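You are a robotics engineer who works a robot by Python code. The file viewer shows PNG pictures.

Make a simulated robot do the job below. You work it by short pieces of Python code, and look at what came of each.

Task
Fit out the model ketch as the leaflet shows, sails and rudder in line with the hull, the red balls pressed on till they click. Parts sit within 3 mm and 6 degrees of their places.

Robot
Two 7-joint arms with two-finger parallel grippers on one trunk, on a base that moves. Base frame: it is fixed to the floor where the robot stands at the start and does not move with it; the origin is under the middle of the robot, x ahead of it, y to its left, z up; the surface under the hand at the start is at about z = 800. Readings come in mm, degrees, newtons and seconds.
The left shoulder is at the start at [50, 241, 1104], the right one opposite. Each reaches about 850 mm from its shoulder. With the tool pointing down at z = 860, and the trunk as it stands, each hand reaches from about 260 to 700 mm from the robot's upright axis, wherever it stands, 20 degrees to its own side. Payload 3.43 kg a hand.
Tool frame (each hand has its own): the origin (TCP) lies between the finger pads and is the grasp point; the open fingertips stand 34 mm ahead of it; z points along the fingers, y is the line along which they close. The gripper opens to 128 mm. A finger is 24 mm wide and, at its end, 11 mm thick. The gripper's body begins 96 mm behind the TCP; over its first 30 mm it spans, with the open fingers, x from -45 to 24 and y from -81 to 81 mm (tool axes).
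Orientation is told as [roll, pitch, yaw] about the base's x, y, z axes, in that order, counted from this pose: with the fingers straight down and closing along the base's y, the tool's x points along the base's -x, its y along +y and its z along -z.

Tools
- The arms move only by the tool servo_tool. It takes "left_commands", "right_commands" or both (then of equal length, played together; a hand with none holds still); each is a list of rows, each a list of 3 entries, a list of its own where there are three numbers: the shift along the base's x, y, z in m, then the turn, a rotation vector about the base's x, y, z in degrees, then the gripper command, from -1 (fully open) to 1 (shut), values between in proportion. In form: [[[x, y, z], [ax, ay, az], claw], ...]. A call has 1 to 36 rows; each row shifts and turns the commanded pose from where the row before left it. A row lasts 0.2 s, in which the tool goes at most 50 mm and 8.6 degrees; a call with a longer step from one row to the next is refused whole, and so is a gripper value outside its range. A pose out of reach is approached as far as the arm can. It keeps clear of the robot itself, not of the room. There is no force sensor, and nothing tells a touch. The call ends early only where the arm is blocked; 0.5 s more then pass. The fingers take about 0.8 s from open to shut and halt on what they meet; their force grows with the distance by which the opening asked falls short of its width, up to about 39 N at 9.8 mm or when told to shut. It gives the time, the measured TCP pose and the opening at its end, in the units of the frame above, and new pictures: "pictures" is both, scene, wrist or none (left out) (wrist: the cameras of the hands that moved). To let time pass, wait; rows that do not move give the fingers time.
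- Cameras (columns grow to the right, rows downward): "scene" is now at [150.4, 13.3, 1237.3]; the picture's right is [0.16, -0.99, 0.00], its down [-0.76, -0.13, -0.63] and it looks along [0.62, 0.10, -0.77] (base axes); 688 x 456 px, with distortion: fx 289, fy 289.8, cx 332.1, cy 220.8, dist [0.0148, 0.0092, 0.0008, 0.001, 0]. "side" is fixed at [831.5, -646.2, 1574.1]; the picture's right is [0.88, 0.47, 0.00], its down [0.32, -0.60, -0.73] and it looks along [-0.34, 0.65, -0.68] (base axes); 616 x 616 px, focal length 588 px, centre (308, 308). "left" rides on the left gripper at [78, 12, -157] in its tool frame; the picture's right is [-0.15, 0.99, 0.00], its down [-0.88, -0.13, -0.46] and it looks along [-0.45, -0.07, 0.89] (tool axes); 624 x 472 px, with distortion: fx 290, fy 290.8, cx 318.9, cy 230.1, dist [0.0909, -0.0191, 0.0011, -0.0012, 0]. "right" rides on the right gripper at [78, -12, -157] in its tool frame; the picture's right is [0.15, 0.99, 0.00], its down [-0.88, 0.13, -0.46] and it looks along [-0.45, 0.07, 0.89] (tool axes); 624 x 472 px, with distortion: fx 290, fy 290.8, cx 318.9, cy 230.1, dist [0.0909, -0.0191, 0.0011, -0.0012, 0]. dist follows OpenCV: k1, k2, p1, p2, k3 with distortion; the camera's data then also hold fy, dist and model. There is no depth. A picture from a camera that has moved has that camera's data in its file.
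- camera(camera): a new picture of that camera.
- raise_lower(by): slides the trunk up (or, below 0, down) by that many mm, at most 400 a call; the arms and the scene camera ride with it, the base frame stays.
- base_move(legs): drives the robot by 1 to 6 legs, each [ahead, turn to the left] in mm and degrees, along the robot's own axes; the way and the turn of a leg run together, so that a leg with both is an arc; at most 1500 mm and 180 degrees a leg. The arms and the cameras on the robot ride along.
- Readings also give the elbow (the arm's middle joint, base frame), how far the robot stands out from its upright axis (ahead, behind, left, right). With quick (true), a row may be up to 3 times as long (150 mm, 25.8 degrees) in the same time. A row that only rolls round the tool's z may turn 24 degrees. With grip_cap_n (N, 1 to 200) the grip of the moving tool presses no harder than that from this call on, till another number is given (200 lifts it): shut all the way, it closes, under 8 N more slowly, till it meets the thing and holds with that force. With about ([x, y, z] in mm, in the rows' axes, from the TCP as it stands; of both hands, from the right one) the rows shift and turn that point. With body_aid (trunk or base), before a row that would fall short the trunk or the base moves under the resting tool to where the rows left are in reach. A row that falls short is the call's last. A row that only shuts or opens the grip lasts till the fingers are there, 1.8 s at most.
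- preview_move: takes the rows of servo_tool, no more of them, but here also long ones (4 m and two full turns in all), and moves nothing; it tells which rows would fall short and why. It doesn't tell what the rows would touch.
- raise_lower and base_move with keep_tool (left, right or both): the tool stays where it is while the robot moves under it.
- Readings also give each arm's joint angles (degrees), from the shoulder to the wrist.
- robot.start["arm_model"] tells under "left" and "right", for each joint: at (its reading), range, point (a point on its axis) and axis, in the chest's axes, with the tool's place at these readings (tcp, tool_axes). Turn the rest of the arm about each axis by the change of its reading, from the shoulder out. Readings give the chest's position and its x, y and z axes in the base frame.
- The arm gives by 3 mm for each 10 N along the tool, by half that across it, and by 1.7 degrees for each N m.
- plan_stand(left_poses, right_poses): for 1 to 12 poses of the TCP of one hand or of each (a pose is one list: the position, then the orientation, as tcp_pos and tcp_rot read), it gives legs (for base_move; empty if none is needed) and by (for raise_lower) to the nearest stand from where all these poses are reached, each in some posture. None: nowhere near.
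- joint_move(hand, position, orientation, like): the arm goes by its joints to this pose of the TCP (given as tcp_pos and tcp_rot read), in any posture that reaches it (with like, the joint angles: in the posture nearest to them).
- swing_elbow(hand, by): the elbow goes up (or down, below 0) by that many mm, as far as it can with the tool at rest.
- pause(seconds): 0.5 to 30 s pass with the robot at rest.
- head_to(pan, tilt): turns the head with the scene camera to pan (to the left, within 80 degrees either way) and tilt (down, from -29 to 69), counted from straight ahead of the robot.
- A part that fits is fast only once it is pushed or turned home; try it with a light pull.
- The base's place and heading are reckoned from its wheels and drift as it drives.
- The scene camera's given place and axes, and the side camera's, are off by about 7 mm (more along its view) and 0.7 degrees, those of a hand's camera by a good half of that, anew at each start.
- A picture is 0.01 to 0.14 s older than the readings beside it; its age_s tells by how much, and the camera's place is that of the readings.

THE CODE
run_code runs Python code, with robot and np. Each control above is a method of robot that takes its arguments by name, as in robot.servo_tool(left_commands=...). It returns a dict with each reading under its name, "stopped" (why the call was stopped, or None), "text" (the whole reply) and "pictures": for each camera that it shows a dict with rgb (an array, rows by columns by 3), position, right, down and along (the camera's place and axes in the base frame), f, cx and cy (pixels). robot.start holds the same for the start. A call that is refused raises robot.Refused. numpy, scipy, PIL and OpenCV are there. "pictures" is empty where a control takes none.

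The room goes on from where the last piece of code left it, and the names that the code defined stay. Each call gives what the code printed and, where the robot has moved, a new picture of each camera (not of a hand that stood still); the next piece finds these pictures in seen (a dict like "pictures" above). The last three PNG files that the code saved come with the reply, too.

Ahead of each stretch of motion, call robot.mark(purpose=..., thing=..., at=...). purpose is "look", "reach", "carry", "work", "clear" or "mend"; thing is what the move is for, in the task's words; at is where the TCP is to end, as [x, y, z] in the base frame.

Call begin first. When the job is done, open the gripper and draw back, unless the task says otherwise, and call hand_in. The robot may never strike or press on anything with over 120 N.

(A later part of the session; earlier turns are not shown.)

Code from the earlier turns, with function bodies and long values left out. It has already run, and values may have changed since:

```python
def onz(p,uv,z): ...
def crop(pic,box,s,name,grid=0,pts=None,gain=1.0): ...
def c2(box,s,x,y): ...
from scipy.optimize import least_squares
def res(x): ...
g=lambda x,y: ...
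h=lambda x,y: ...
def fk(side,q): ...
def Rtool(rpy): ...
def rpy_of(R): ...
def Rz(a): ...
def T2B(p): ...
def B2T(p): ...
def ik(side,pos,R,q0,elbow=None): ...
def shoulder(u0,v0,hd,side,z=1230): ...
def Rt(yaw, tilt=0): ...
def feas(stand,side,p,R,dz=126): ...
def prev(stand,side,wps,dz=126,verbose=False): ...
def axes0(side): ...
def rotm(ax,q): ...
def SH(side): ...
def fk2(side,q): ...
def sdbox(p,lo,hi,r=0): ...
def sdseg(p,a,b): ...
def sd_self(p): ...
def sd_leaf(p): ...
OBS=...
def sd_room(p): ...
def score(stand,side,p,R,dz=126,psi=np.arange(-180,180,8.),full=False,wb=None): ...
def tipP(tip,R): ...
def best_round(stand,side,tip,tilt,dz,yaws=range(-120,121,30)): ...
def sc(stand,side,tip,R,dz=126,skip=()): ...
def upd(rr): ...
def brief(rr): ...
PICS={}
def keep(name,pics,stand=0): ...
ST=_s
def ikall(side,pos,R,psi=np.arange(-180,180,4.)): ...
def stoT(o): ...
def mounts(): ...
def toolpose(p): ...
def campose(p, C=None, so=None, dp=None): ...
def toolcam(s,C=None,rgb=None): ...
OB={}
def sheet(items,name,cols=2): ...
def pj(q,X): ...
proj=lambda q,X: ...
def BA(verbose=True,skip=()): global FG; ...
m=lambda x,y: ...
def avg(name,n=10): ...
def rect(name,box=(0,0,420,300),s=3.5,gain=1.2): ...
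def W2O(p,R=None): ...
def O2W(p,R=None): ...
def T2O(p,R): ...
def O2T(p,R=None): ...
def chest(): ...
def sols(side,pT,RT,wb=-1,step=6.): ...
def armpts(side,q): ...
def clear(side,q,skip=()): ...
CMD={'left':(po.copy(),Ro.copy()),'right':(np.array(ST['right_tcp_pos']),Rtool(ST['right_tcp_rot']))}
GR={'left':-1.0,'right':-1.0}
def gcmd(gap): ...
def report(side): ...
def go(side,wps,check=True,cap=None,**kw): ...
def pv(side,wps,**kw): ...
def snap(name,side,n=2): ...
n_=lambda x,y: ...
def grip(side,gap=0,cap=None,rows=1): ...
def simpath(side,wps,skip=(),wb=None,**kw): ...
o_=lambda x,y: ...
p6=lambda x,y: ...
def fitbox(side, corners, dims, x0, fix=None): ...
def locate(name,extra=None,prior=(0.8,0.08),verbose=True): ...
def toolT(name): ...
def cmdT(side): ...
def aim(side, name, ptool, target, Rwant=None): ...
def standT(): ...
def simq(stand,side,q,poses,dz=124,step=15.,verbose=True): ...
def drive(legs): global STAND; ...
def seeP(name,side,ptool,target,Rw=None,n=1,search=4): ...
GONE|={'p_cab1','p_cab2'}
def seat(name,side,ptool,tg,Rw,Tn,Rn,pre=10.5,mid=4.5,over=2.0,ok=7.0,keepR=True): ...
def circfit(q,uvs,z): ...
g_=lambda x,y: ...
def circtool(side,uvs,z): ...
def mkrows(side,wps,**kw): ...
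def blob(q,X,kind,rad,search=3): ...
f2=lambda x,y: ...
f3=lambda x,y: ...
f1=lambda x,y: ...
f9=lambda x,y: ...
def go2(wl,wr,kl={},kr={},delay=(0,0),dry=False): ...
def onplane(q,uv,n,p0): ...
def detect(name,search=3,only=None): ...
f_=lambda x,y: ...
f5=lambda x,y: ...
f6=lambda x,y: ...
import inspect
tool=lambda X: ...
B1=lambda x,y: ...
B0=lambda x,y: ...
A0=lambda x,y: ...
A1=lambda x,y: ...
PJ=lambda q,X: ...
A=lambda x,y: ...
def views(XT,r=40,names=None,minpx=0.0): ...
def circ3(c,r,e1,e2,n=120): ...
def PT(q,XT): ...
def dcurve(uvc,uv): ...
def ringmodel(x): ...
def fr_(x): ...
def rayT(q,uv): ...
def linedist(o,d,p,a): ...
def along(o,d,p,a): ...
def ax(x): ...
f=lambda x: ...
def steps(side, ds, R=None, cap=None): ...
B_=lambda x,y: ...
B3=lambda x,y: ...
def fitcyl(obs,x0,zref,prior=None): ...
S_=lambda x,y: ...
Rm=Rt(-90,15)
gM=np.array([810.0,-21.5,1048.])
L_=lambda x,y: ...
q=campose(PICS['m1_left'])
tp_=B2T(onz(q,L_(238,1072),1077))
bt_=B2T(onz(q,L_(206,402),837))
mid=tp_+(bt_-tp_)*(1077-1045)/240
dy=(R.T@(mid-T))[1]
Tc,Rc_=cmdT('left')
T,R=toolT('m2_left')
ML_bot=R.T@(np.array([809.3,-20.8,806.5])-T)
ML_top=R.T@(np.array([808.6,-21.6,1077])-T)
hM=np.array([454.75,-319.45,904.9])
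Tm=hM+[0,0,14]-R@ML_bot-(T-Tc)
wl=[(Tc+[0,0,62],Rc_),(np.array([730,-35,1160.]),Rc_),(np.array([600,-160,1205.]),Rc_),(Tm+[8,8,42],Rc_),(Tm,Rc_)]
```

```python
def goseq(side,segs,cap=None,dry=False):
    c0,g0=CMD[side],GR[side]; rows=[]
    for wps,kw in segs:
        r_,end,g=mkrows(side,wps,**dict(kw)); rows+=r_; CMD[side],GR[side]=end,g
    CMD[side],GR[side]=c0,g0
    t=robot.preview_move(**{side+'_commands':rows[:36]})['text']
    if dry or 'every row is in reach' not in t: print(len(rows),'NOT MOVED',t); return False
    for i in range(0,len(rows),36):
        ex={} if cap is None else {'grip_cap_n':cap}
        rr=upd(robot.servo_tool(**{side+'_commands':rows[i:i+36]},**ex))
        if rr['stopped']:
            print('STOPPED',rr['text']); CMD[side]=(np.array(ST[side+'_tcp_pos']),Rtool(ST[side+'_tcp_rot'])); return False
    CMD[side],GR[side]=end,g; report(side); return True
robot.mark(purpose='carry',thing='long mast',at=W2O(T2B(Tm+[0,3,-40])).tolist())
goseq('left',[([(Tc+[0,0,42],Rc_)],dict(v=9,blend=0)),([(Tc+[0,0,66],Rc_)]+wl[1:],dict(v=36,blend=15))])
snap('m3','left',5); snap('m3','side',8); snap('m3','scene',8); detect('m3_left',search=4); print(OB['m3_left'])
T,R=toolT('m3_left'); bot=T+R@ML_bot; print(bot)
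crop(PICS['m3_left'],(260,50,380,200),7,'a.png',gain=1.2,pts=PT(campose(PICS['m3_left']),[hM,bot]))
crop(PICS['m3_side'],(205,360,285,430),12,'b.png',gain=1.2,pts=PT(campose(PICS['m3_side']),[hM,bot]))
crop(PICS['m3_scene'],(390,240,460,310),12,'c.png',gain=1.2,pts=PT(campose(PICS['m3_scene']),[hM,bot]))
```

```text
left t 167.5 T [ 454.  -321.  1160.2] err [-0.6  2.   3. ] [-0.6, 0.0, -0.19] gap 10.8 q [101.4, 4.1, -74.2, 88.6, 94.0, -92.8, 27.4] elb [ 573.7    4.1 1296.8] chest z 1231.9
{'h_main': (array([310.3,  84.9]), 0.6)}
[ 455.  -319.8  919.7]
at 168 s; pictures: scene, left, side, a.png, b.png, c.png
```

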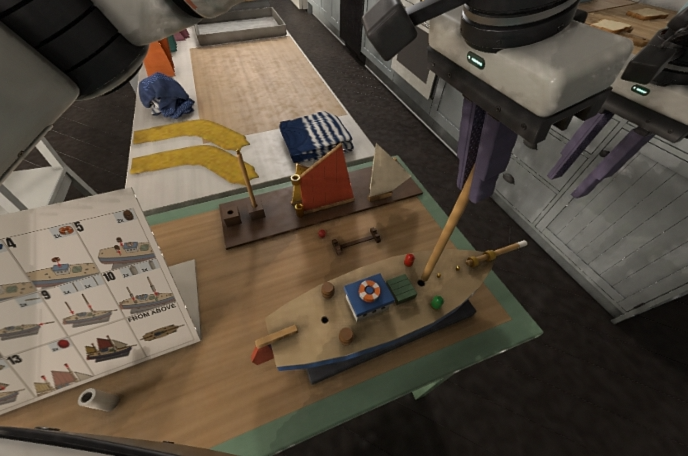

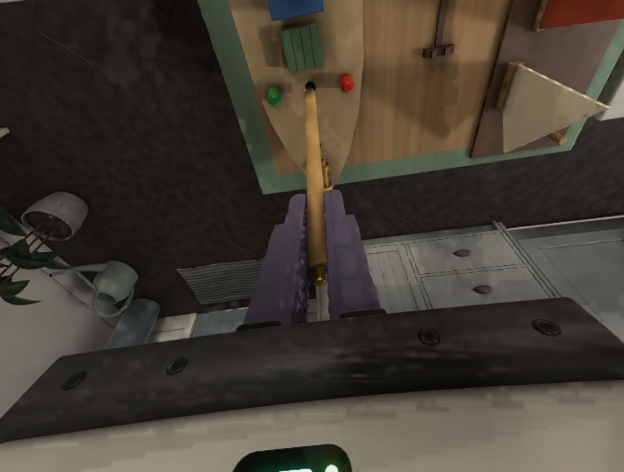

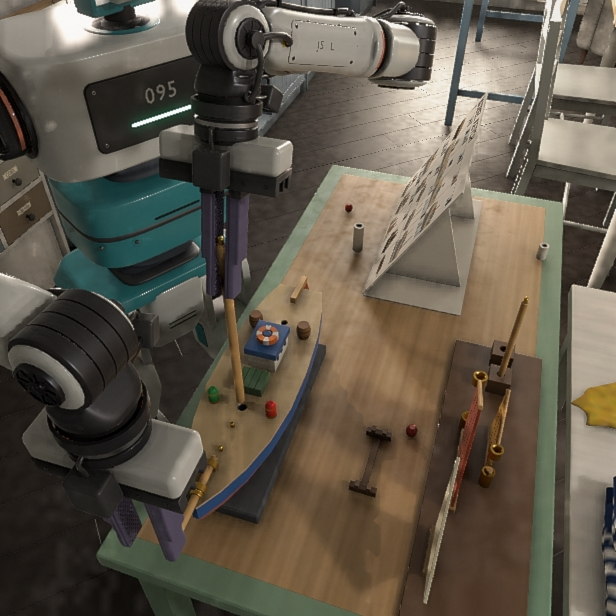

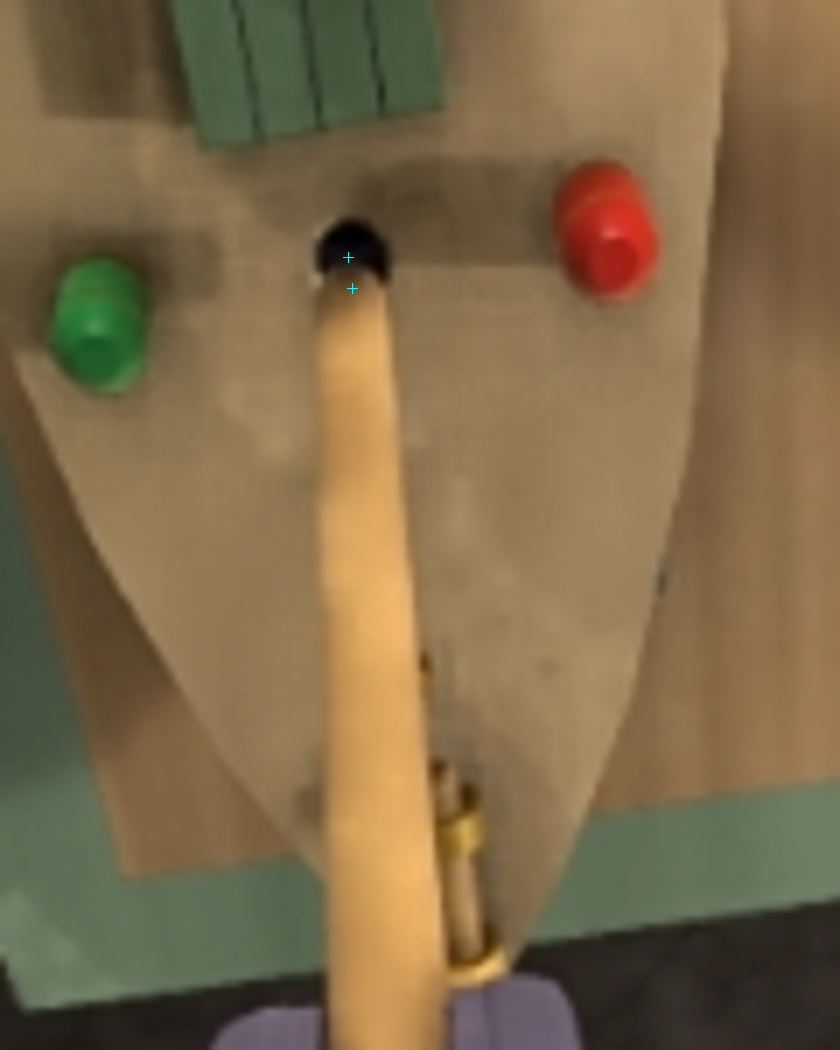

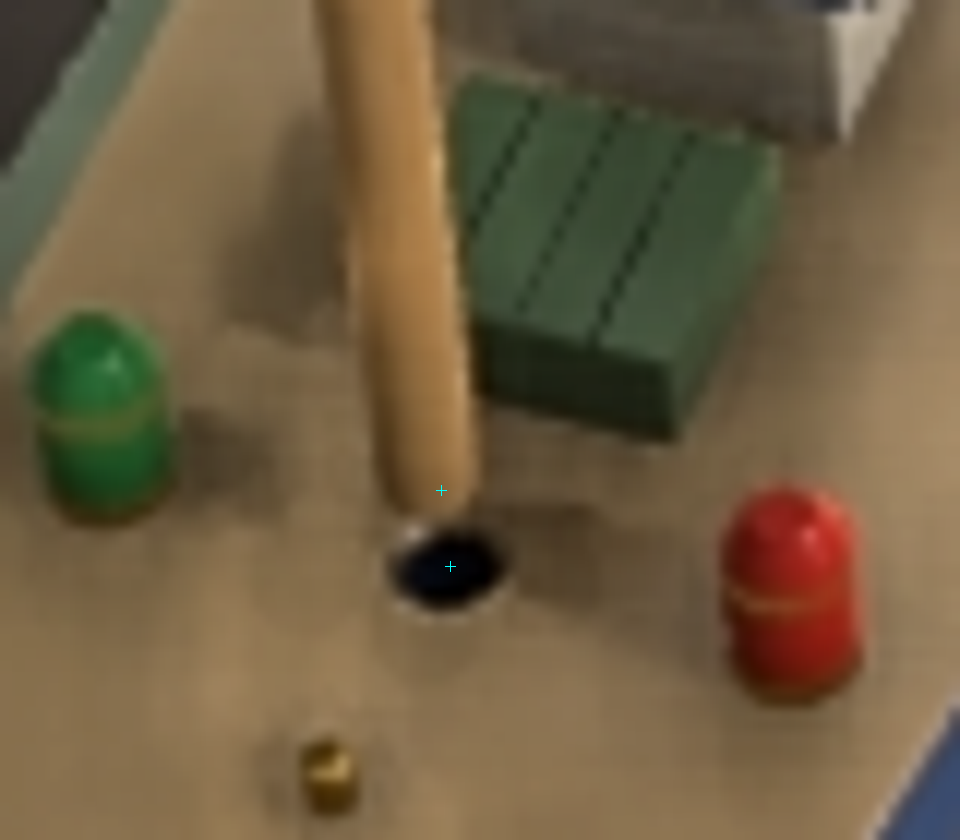

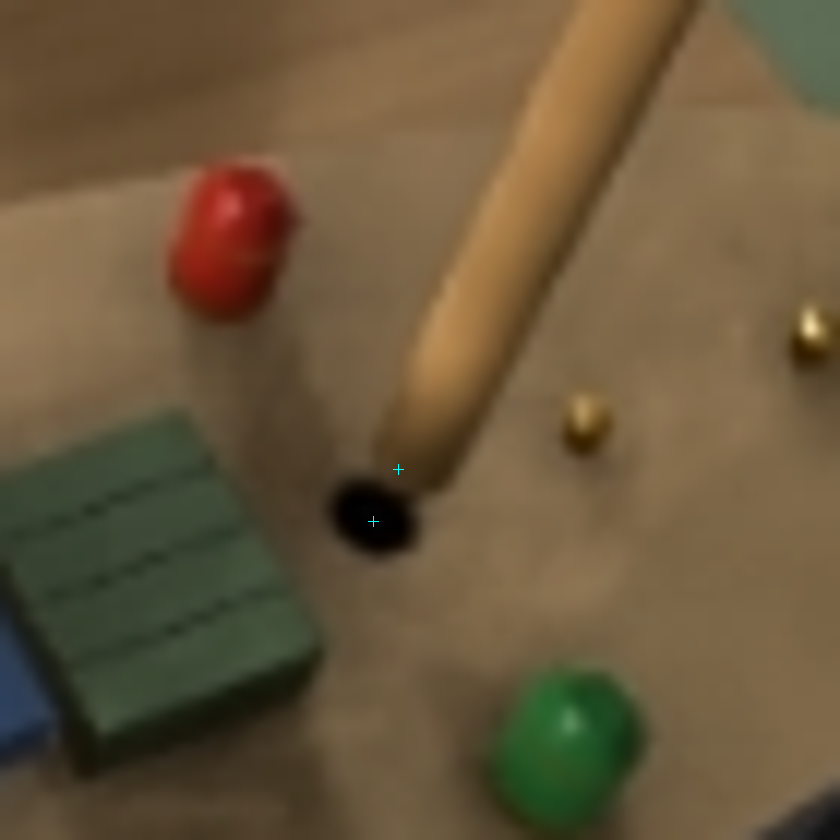

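```python
def fitrel(obs,ref,X0,r,zref,x0=None,extra=None):
    # obs: name->(uv of reference point, [edge uvs]); each picture is shifted so that the reference point matches
    RY_=[]; SHF={}
    for n,(ur,es) in obs.items():
        q=campose(PICS[n]); sh=PT(q,ref)[0]-np.array(ur) if ur is not None else np.zeros(2); SHF[n]=(q,sh)
        RY_+=[(rayT(q,np.array(e)+sh),n) for e in es]
    def axz(x):
        a=np.array([x[2],x[3],1.]); return np.array([x[0],x[1],zref]),a/np.linalg.norm(a)
    def f(x):
        p,a=axz(x); out=[]
        for (o,d),n in RY_:
            t=along(o,d,p,a); dist=np.linalg.norm(p+a*t-o); out.append((linedist(o,d,p,a)-r)*PICS[n]['f']/dist)
        if extra is not None: out+=list((p+a/a[2]*(extra[2]-zref)-extra)[:2]/1.5)
        return np.array(out)
    s=least_squares(f,[X0[0],X0[1],0,0],loss='soft_l1',f_scale=0.4); print('axis',np.round(s.x,4).tolist(),'tilt deg',np.round(np.degrees(s.x[2:]),2),np.round(s.fun,1).tolist()); return axz(s.x),SHF
L_=lambda x,y:c2((260,50),7,x,y); S_=lambda x,y:c2((205,360),12,x,y); C_=lambda x,y:c2((390,240),12,x,y)
obs={'m3_left':(L_(352,254),[L_(*p) for p in [(318,330),(391,330),(321,550),(411,550),(325,750),(430,750),(328,950),(444,950)]]),
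'm3_side':(S_(449,567),[S_(*p) for p in [(315,20),(433,20),(344,200),(456,200),(372,420),(479,420)]]),
'm3_scene':(C_(373,518),[C_(*p) for p in [(578,10),(692,20),(480,200),(585,230),(395,390),(480,430)]])}
(pM,aM),SHF=fitrel(obs,hM,bot,6.0,915.,extra=T+R@ML_top)
for n,uv in [('m3_left',L_(352,297)),('m3_side',S_(432,487)),('m3_scene',C_(412,463))]:
    q,sh=SHF[n]; o,d=rayT(q,np.array(uv)+sh); print(n,pM+aM*along(o,d,pM,aM))
```

```text
axis [454.4402, -320.5312, -0.0017, 0.0006] tilt deg [-0.1  0. ] [0.0, -0.1, 0.1, -0.0, -0.0, 0.2, -0.1, -0.3, 0.1, 0.3, -0.3, 0.5, -0.1, 0.2, -0.4, 0.2, 0.1, 0.4, -0.2, 0.3, -0.2, -0.1]
m3_left [ 454.4 -320.5  922.8]
m3_side [ 454.4 -320.5  921.1]
m3_scene [ 454.4 -320.5  921.8]
at 168 s; pictures: none, as the robot has not moved
```

```python
ML_bot=R.T@(np.array([454.44,-320.53,921.8])-T)
d=hM-np.array([454.44,-320.53,921.8])
steps('left',[np.array([d[0],d[1],-4.]),np.array([0,0,-5.]),np.array([0,0,-3.5]),np.array([0,0,-2.])])
snap('m4','left',5); snap('m4','side',8); snap('m4','scene',8)
T,R=toolT('m4_left'); bot=T+R@ML_bot; print(bot)
crop(PICS['m4_left'],(260,50,380,200),7,'a.png',gain=1.2)
crop(PICS['m4_side'],(205,360,285,430),12,'b.png',gain=1.2)
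crop(PICS['m4_scene'],(390,240,460,310),12,'c.png',gain=1.2)
```

```text
left t 168.6 T [ 454.1 -318.5 1145.7] err [-0.8  3.5  3. ] [-0.5, 0.0, -0.19] gap 10.8 q [99.9, 4.6, -75.2, 90.2, 92.8, -91.7, 28.0] elb [ 575.8    2.2 1292.3] chest z 1231.9
[ 454.7 -318.5  907.1]
at 169 s; pictures: scene, left, side, a.png, b.png, c.png
```

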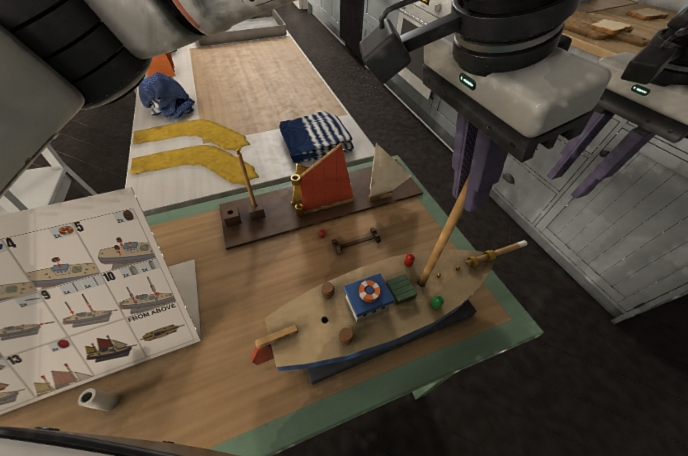

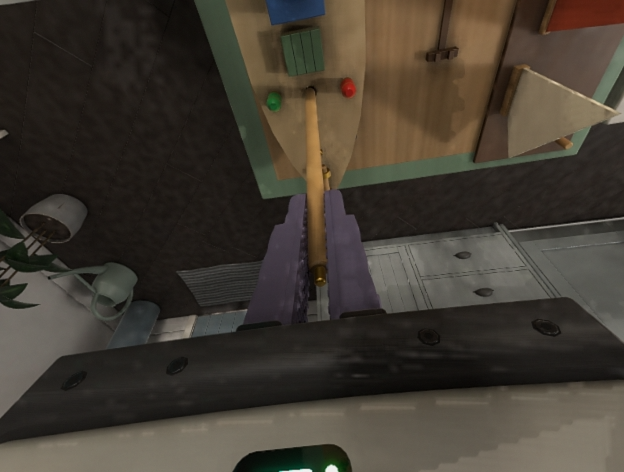

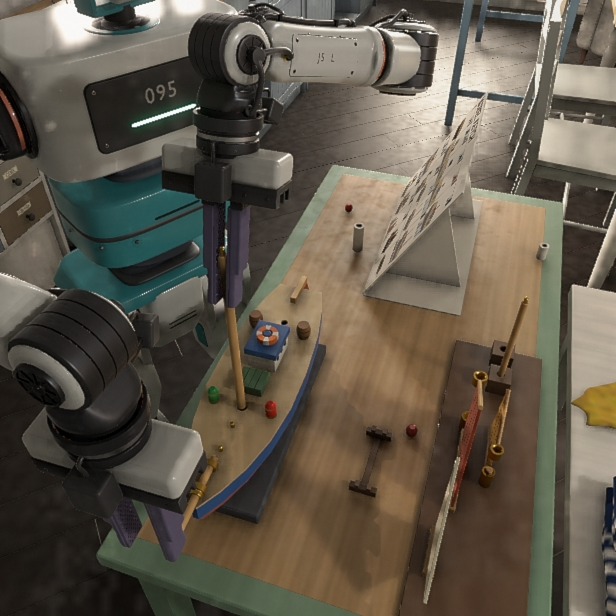

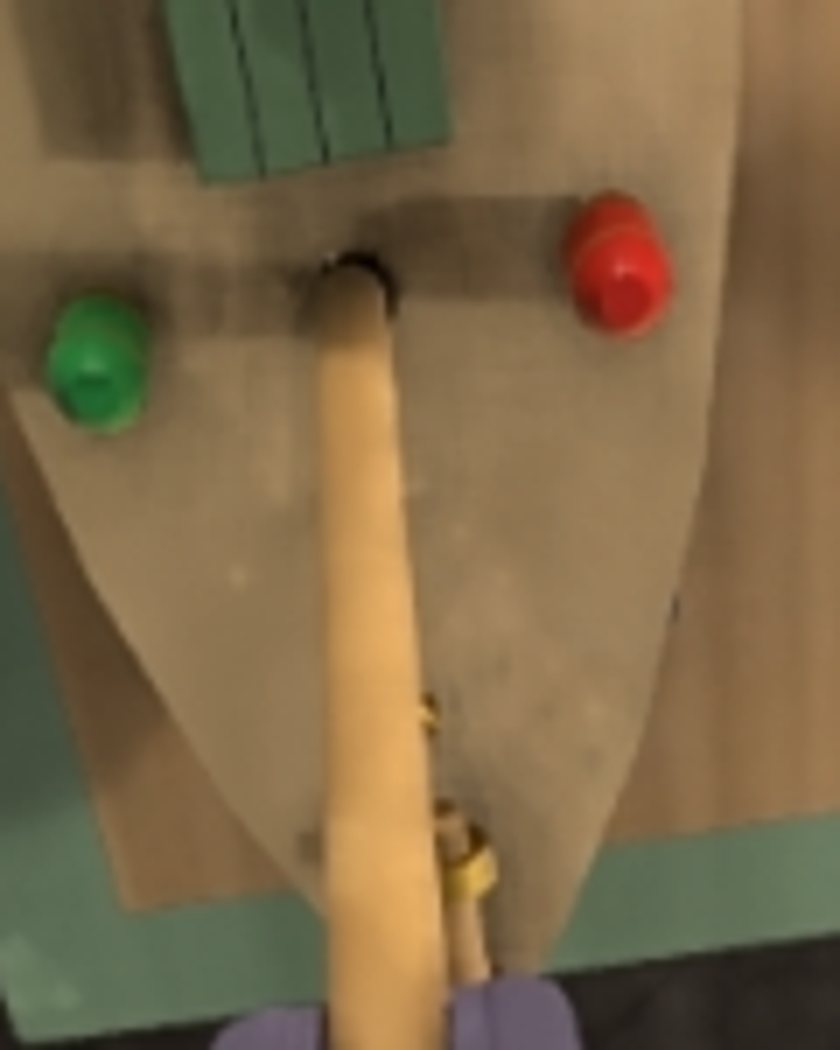

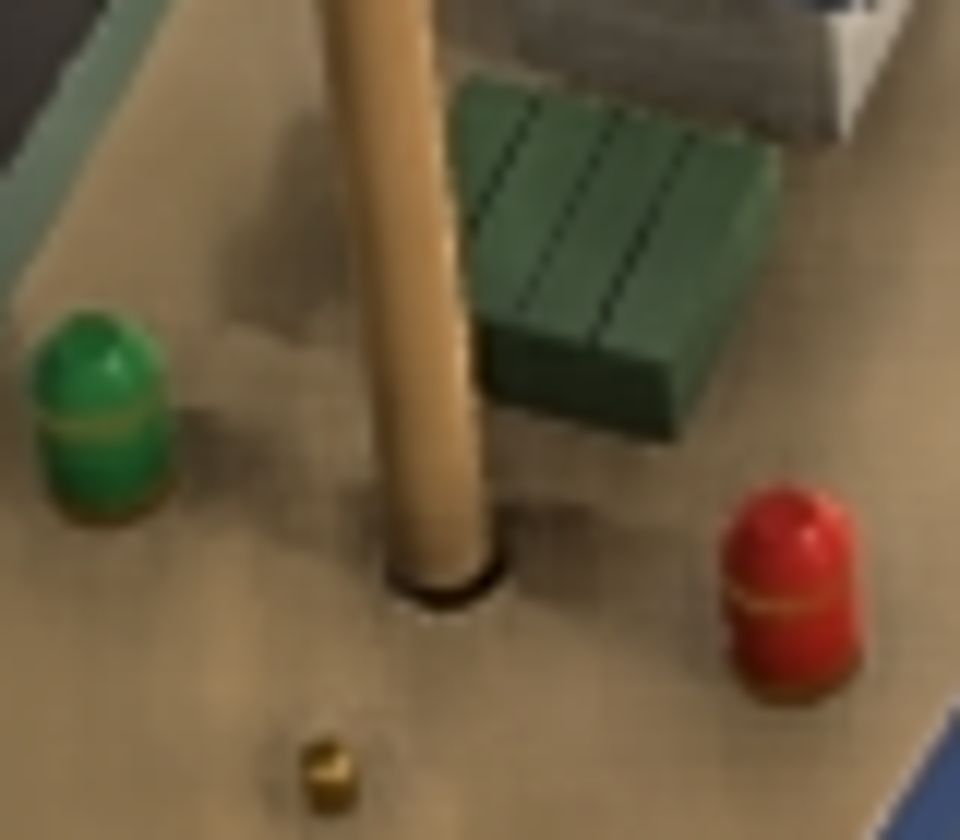

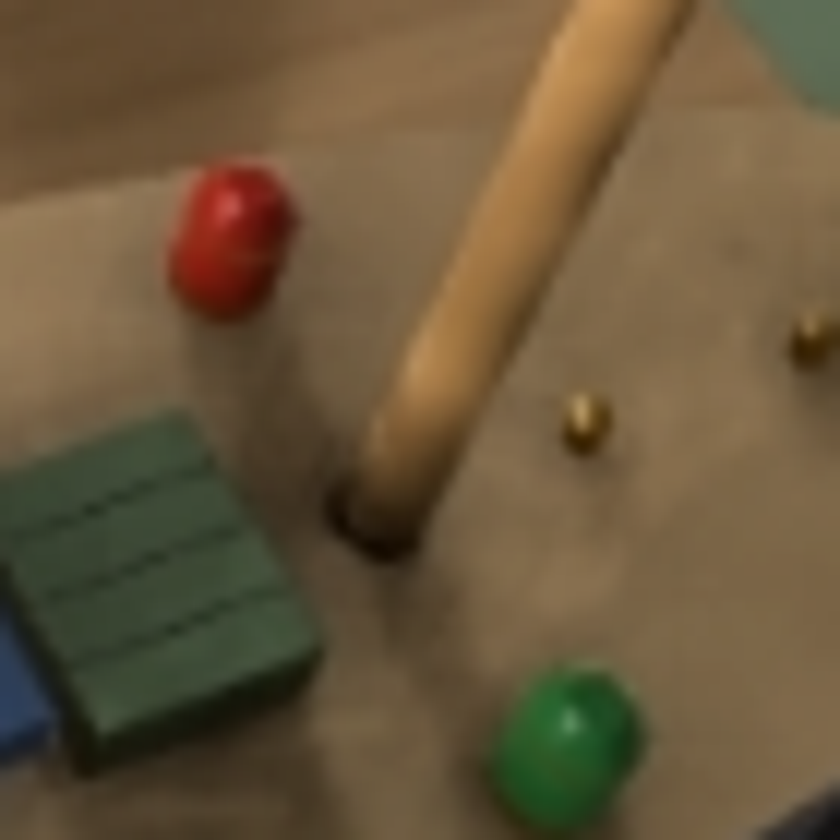

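```python
obs={'m4_left':(L_(358,291),[L_(*p) for p in [(319,360),(392,360),(321,550),(411,550),(325,750),(430,750),(328,950),(444,950)]]),
'm4_side':(S_(449,567),[S_(*p) for p in [(322,20),(436,20),(349,200),(457,200),(375,420),(484,420),(389,540),(495,540)]]),
'm4_scene':(C_(373,518),[C_(*p) for p in [(570,10),(688,15),(470,200),(578,230),(382,400),(467,440)]])}
(pM,aM),SHF=fitrel(obs,hM,bot,6.0,907.,extra=T+R@ML_top)
d=np.clip(hM-pM,-1,1); d[2]=0; print(d)
steps('left',[d+[0,0,-0.7],np.array([0,0,-2.]),np.array([0,0,-2.5]),np.array([0,0,-3.]),np.array([0,0,-3.])])
snap('m5','left',3); snap('m5','side',4)
T,R=toolT('m5_left'); print(T+R@ML_bot)
sheet([crop(PICS['m4_left'],(280,60,350,290),4,None,gain=1.2),crop(PICS['m5_left'],(280,60,350,290),4,None,gain=1.2),crop(PICS['m5_side'],(205,220,285,430),4.4,None,gain=1.2)],'a.png',3)
```

```text
axis [453.8993, -318.5375, -0.0004, -0.0007] tilt deg [-0. -0.] [-0.1, -0.3, 0.0, -0.0, -0.1, 0.1, -0.0, -0.4, -0.1, 0.2, -0.3, 0.2, -0.0, 0.3, 0.2, 0.0, -0.4, 0.3, 0.3, 0.4, -0.1, 0.2, -0.3, -0.1]
[ 0.9 -0.9  0. ]
left t 170.1 T [ 455.1 -320.9 1133.9] err [-0.6  2.   2.4] [-0.5, 0.0, -0.19] gap 10.8 q [98.6, 4.9, -76.0, 90.9, 91.7, -90.8, 28.0] elb [ 578.2    5.3 1286.3] chest z 1231.9
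[ 455.1 -320.   895.7]
at 170 s; pictures: scene, left, side, a.png
```

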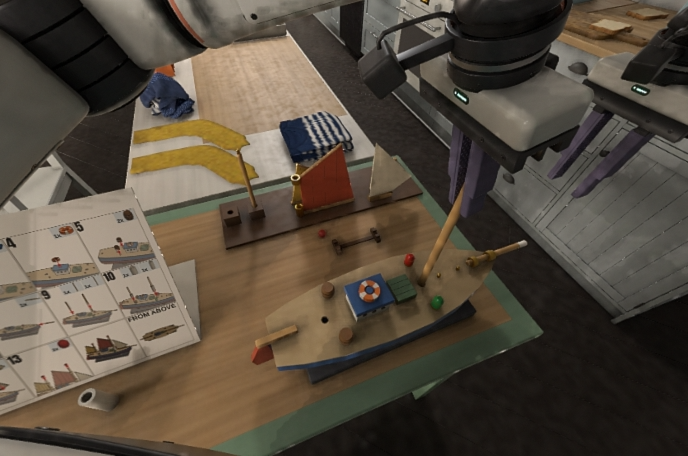

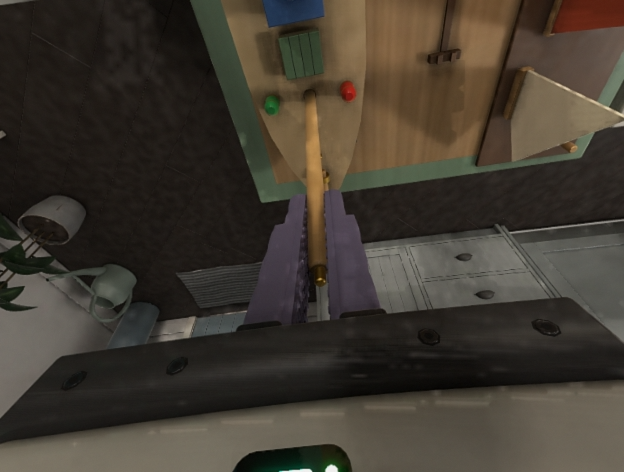

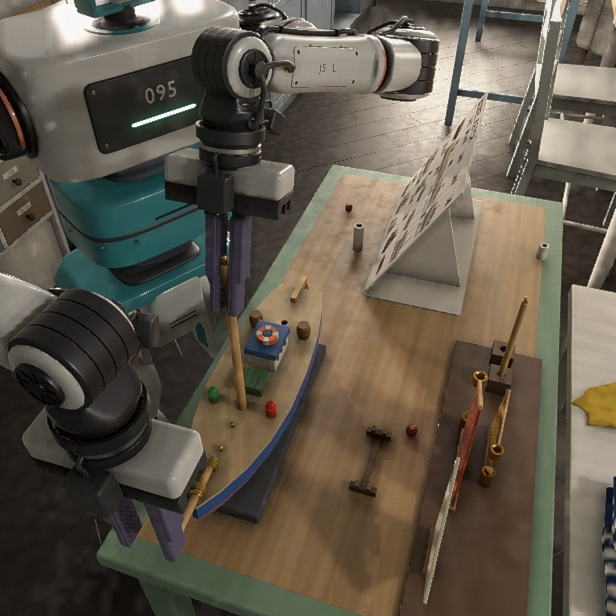

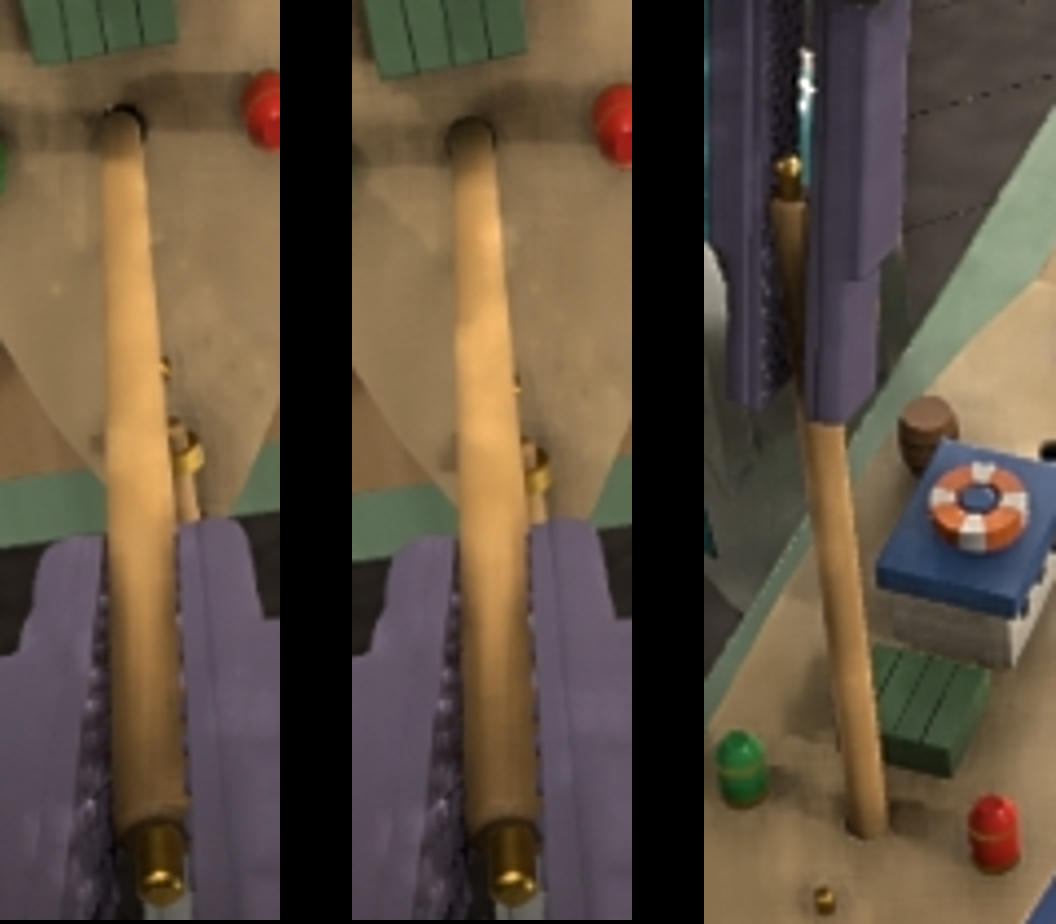

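```python
def zerr(side): return ST[side+'_tcp_pos'][2]-CMD[side][0][2]
def sink(side,first,step,maxd,thr=1.5,z0=None):
    z0=zerr(side) if z0 is None else z0; tot=0; dd=first
    while tot<maxd:
        n=max(1,int(np.ceil(dd/4))); 
        if not steps(side,[np.array([0,0,-dd/n])]*n): return False
        tot+=dd; dd=step
        if zerr(side)-z0>thr: print('contact after',tot,'excess',round(zerr(side)-z0,1)); return True
    print('no contact',tot); return False
sink('left',15,5,50,z0=2.7)
snap('m6','left',3); snap('m6','side',4)
T,R=toolT('m6_left'); print(T+R@ML_bot)
sheet([crop(PICS['m5_left'],(280,60,350,290),4,None,gain=1.2),crop(PICS['m6_left'],(280,60,350,290),4,None,gain=1.2),crop(PICS['m6_side'],(205,220,285,430),4.4,None,gain=1.2)],'a.png',3)
```

```text
left t 171.4 T [ 453.5 -319.8 1118.1] err [-2.2  3.1  1.6] [-0.5, 0.0, -0.19] gap 10.8 q [97.1, 5.3, -77.1, 92.3, 90.1, -89.6, 28.7] elb [ 579.6    8.6 1274.7] chest z 1231.9
left t 172.3 T [ 454.2 -321.1 1115.3] err [-1.6  1.7  3.8] [-0.5, 0.1, -0.22] gap 10.8 q [96.7, 5.4, -77.2, 92.1, 90.0, -89.4, 28.4] elb [ 583.1    7.7 1270.7] chest z 1232.0
left t 173.1 T [ 454.  -321.2 1115.1] err [-1.8  1.7  8.6] [-0.7, 0.0, -0.19] gap 10.8 q [96.6, 5.4, -77.2, 92.2, 89.8, -89.3, 28.4] elb [ 583.1    7.7 1270.7] chest z 1232.8
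contact after 25 excess 5.9
[ 454.6 -320.7  876.5]
at 173 s; pictures: scene, left, side, a.png
```

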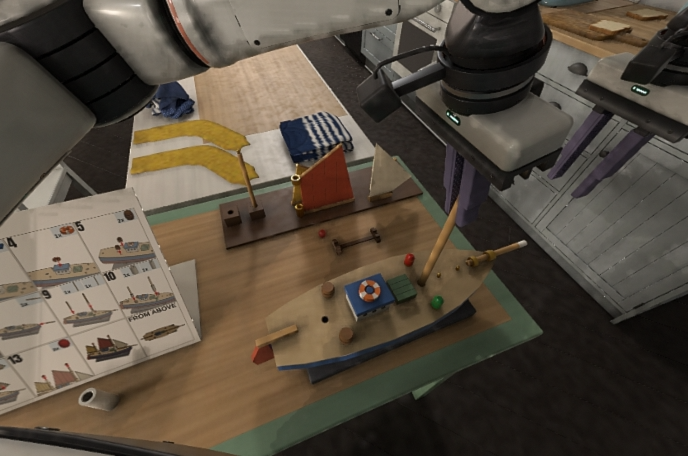

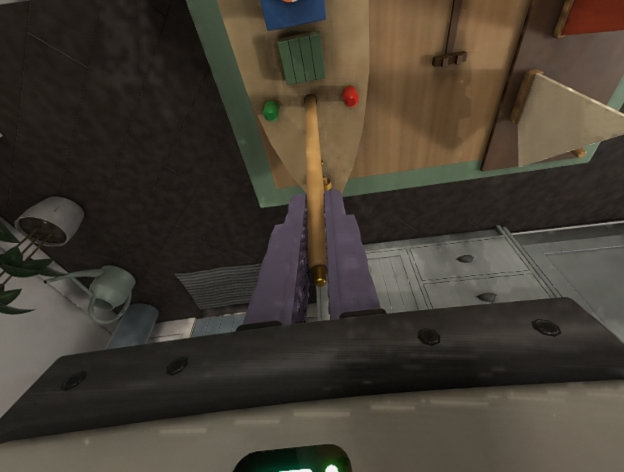

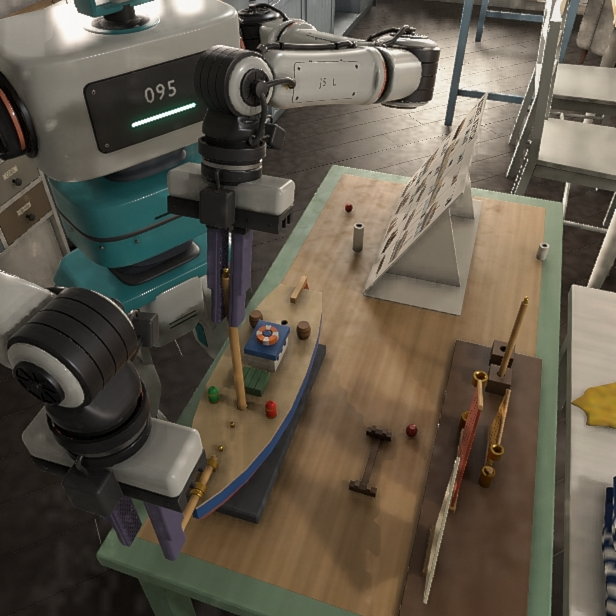

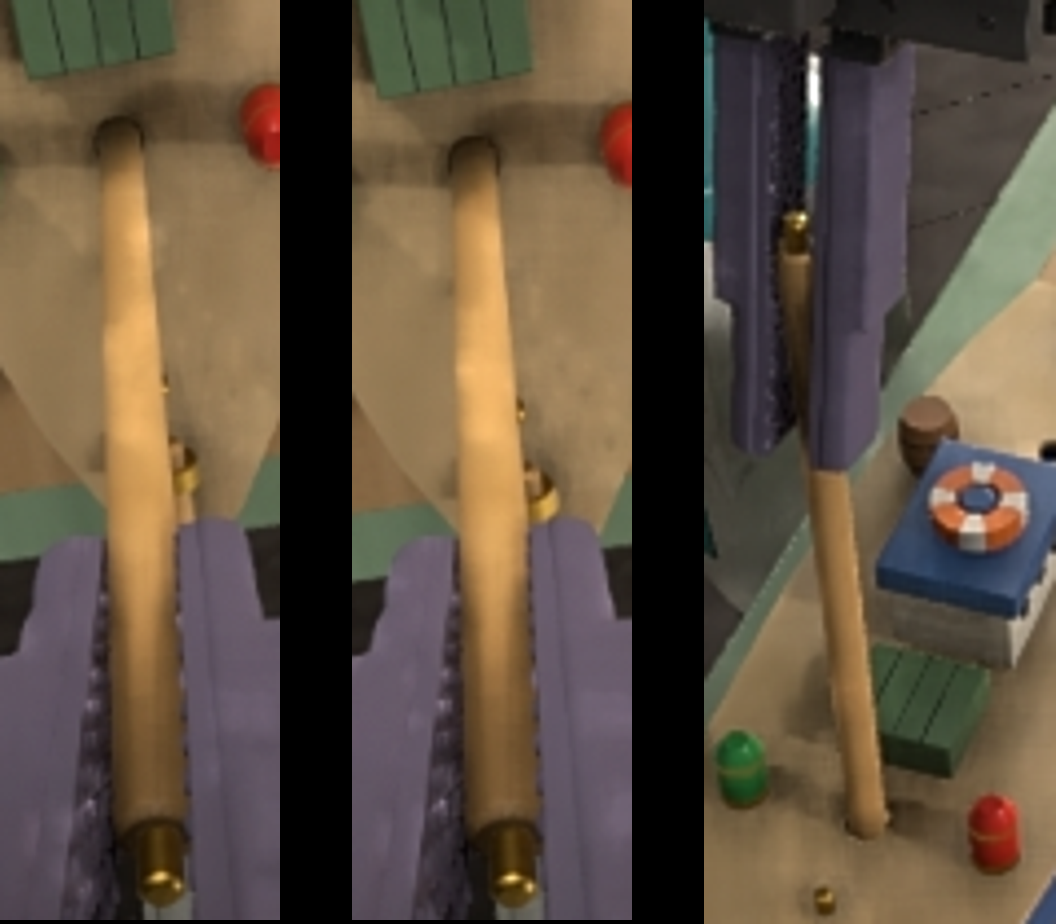

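```python
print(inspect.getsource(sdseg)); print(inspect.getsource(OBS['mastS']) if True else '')
Tc,Rc_=cmdT('left')
gS=np.array([808.2,-82.7,968.])
wl=[(Tc+[0,45,25],Rc_),(np.array([700,-70,1110.]),Rc_),(gS+[0,42,52],Rc_),(gS+[-0.3,-2.3,-3.2],Rc_)]
simpath('left',wl,blend=15,skip=('mastS',)); pv('left',wl,blend=15)
crop(PICS['m6_side'],(480,280,560,410),7,'a.png',gain=1.3); snap('m6','scene',6); crop(PICS['m6_scene'],(215,135,285,235),9,'b.png',gain=1.3)
```

```text
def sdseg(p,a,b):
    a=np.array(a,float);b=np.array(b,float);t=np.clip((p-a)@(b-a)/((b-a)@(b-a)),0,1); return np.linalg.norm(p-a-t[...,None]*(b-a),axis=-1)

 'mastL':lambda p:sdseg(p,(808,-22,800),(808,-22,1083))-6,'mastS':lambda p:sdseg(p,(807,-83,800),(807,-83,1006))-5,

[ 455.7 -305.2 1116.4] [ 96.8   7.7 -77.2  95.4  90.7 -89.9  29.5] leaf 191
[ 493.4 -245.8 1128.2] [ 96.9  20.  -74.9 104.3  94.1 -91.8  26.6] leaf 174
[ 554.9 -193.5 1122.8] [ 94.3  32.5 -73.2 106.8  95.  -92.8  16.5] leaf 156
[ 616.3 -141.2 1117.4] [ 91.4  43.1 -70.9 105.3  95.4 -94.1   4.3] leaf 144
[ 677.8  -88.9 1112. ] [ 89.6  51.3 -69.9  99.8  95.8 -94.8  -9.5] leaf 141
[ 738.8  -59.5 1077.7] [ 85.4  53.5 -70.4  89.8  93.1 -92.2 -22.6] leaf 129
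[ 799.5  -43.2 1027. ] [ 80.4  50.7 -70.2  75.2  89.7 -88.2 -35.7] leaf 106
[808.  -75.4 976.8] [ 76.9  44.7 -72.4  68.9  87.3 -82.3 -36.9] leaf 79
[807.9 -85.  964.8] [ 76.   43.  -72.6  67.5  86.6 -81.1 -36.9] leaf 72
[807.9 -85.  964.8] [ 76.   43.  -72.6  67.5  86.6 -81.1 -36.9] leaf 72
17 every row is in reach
at 173 s; pictures: scene, side, a.png, b.png
```

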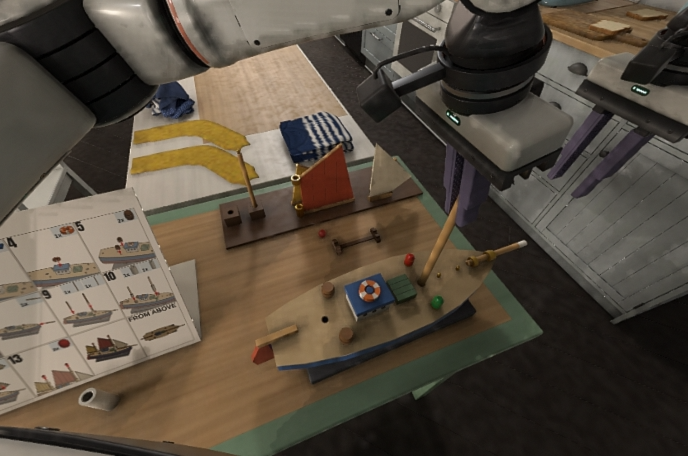

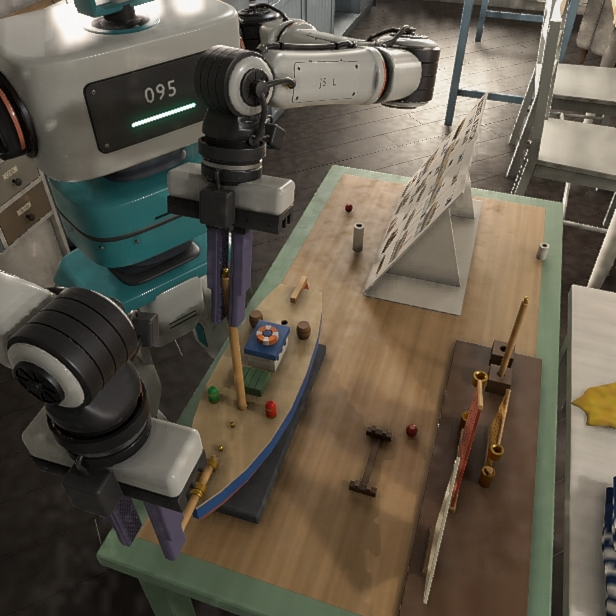

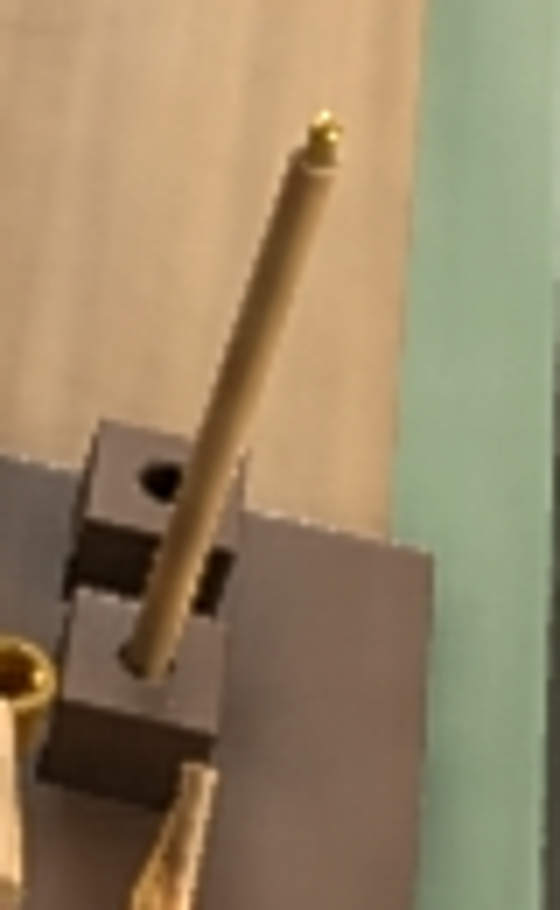

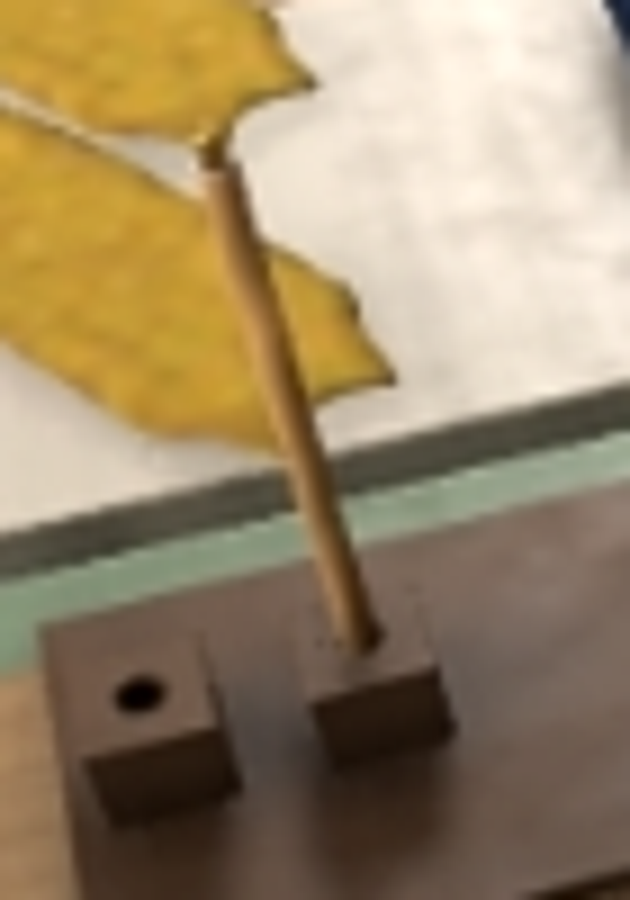

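```python
S_=lambda x,y:c2((480,280),7,x,y); C_=lambda x,y:c2((215,135),9,x,y)
obs={'m6_side':(S_(163,482),[S_(*p) for p in [(288,175),(333,180),(227,360),(268,370),(160,560),(200,570),(137,640),(172,650)]]),
'm6_scene':(C_(141,694),[C_(*p) for p in [(205,195),(243,185),(265,400),(303,390),(325,590),(360,585)]])}
(pS,aS),SHF=fitrel(obs,np.array([809.5,-20.8,837]),(808,-82),5.0,968.)
for n,uv in [('m6_side',S_(326,120)),('m6_scene',C_(209,138)),('m6_side',S_(316,162)),('m6_scene',C_(218,170))]:
    q,sh=SHF[n]; o,d=rayT(q,np.array(uv)+sh); print(n,pS+aS*along(o,d,pS,aS))
robot.mark(purpose='clear',thing='long mast',at=W2O(T2B(Tc+[0,47,28])).tolist())
GR['left']=gcmd(34); steps('left',[np.array([0,0,3.]),np.array([0,0,2.]),np.zeros(3),np.zeros(3)])
snap('m7','left',3); snap('m7','side',4); GONE.add('h_main')
sheet([crop(PICS['m6_left'],(280,60,350,290),4,None,gain=1.2),crop(PICS['m7_left'],(280,60,350,290),4,None,gain=1.2),crop(PICS['m7_side'],(205,220,285,430),4.4,None,gain=1.2)],'a.png',3)
```

```text
axis [810.046, -80.6232, -0.004, -0.0095] tilt deg [-0.2 -0.6] [-0.4, -0.4, -0.4, -0.4, -0.3, -0.4, -0.7, -0.5, -0.3, -0.2, -0.0, -0.2, -0.2, -0.1]
m6_side [ 809.9  -81.  1006.6]
m6_scene [ 809.9  -81.  1002.5]
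m6_side [809.9 -80.9 995.1]
m6_scene [809.9 -80.9 993.7]
left t 173.9 T [ 455.6 -320.9 1114.6] err [-0.1  2.   3.1] [-0.7, 0.1, -0.22] gap 34.2 q [96.4, 5.5, -77.3, 92.5, 89.7, -89.2, 28.6] elb [ 583.7    9.3 1271.6] chest z 1232.1
at 175 s; pictures: scene, left, side, a.png
```

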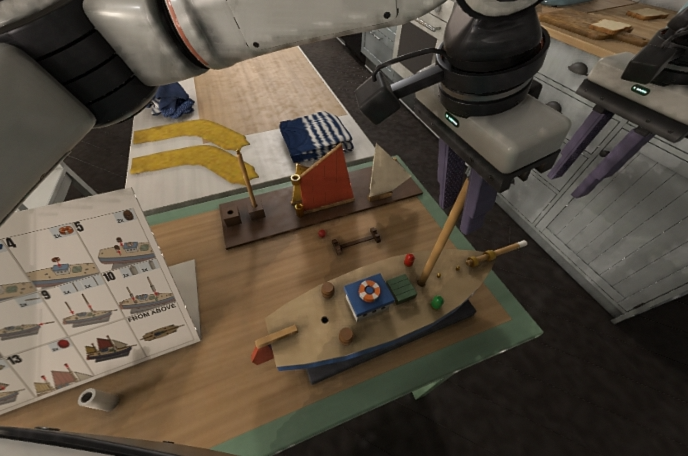

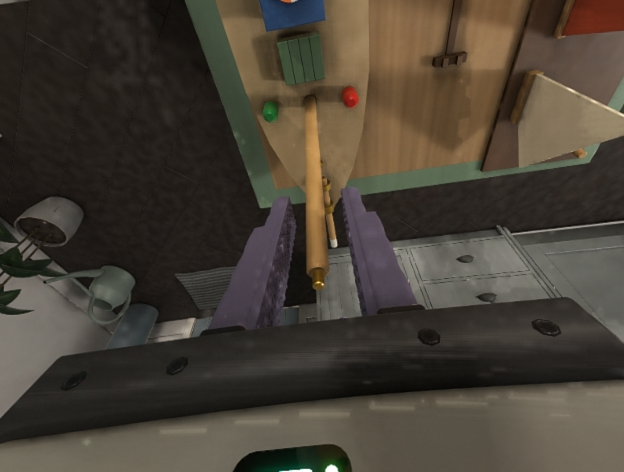

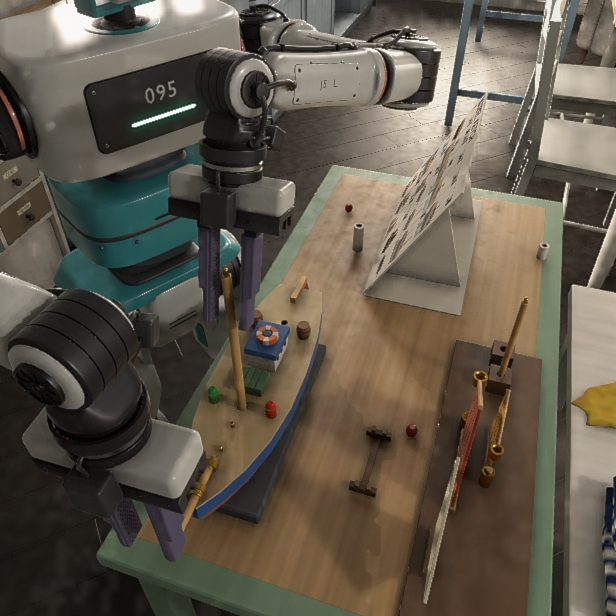

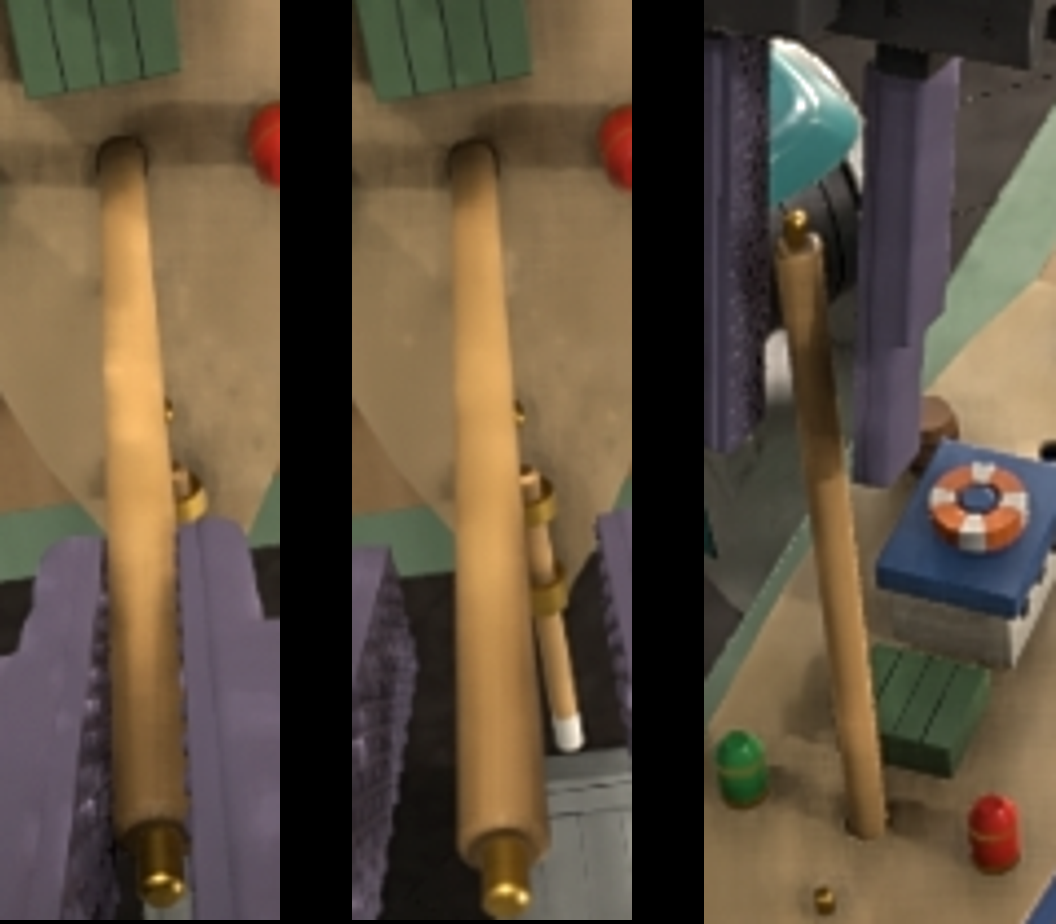

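```python
OBS['mastM']=lambda p:sdseg(p,(454.8,-319.5,900),(454.8,-319.5,1153))-6
Tc,Rc_=cmdT('left'); gS=np.array([809.3,-81.0,967.])
wl=[(Tc+[0,45,22],Rc_),(np.array([700,-70,1110.]),Rc_),(gS+[0,42,52],Rc_),(gS+[0.2,-2.3,-2.8],Rc_)]
robot.mark(purpose='reach',thing='short mast',at=W2O(T2B(gS)).tolist())
go('left',wl,blend=15)
snap('n1','left',4); T,R=toolT('n1_left'); print(T)
crop(PICS['n1_left'],(260,70,380,310),4,'a.png',gain=1.2)
```

```text
left t 178.4 T [808.9 -80.6 966.5] err [-0.6  2.7  2.3] [-0.6, 0.1, -0.22] gap 34.2 q [78.4, 44.3, -76.3, 67.8, 89.8, -79.5, -37.5] elb [ 615.8  211.6 1188.6] chest z 1229.4
[809.6 -81.7 967.1]
at 178 s; pictures: scene, left, side, a.png
```

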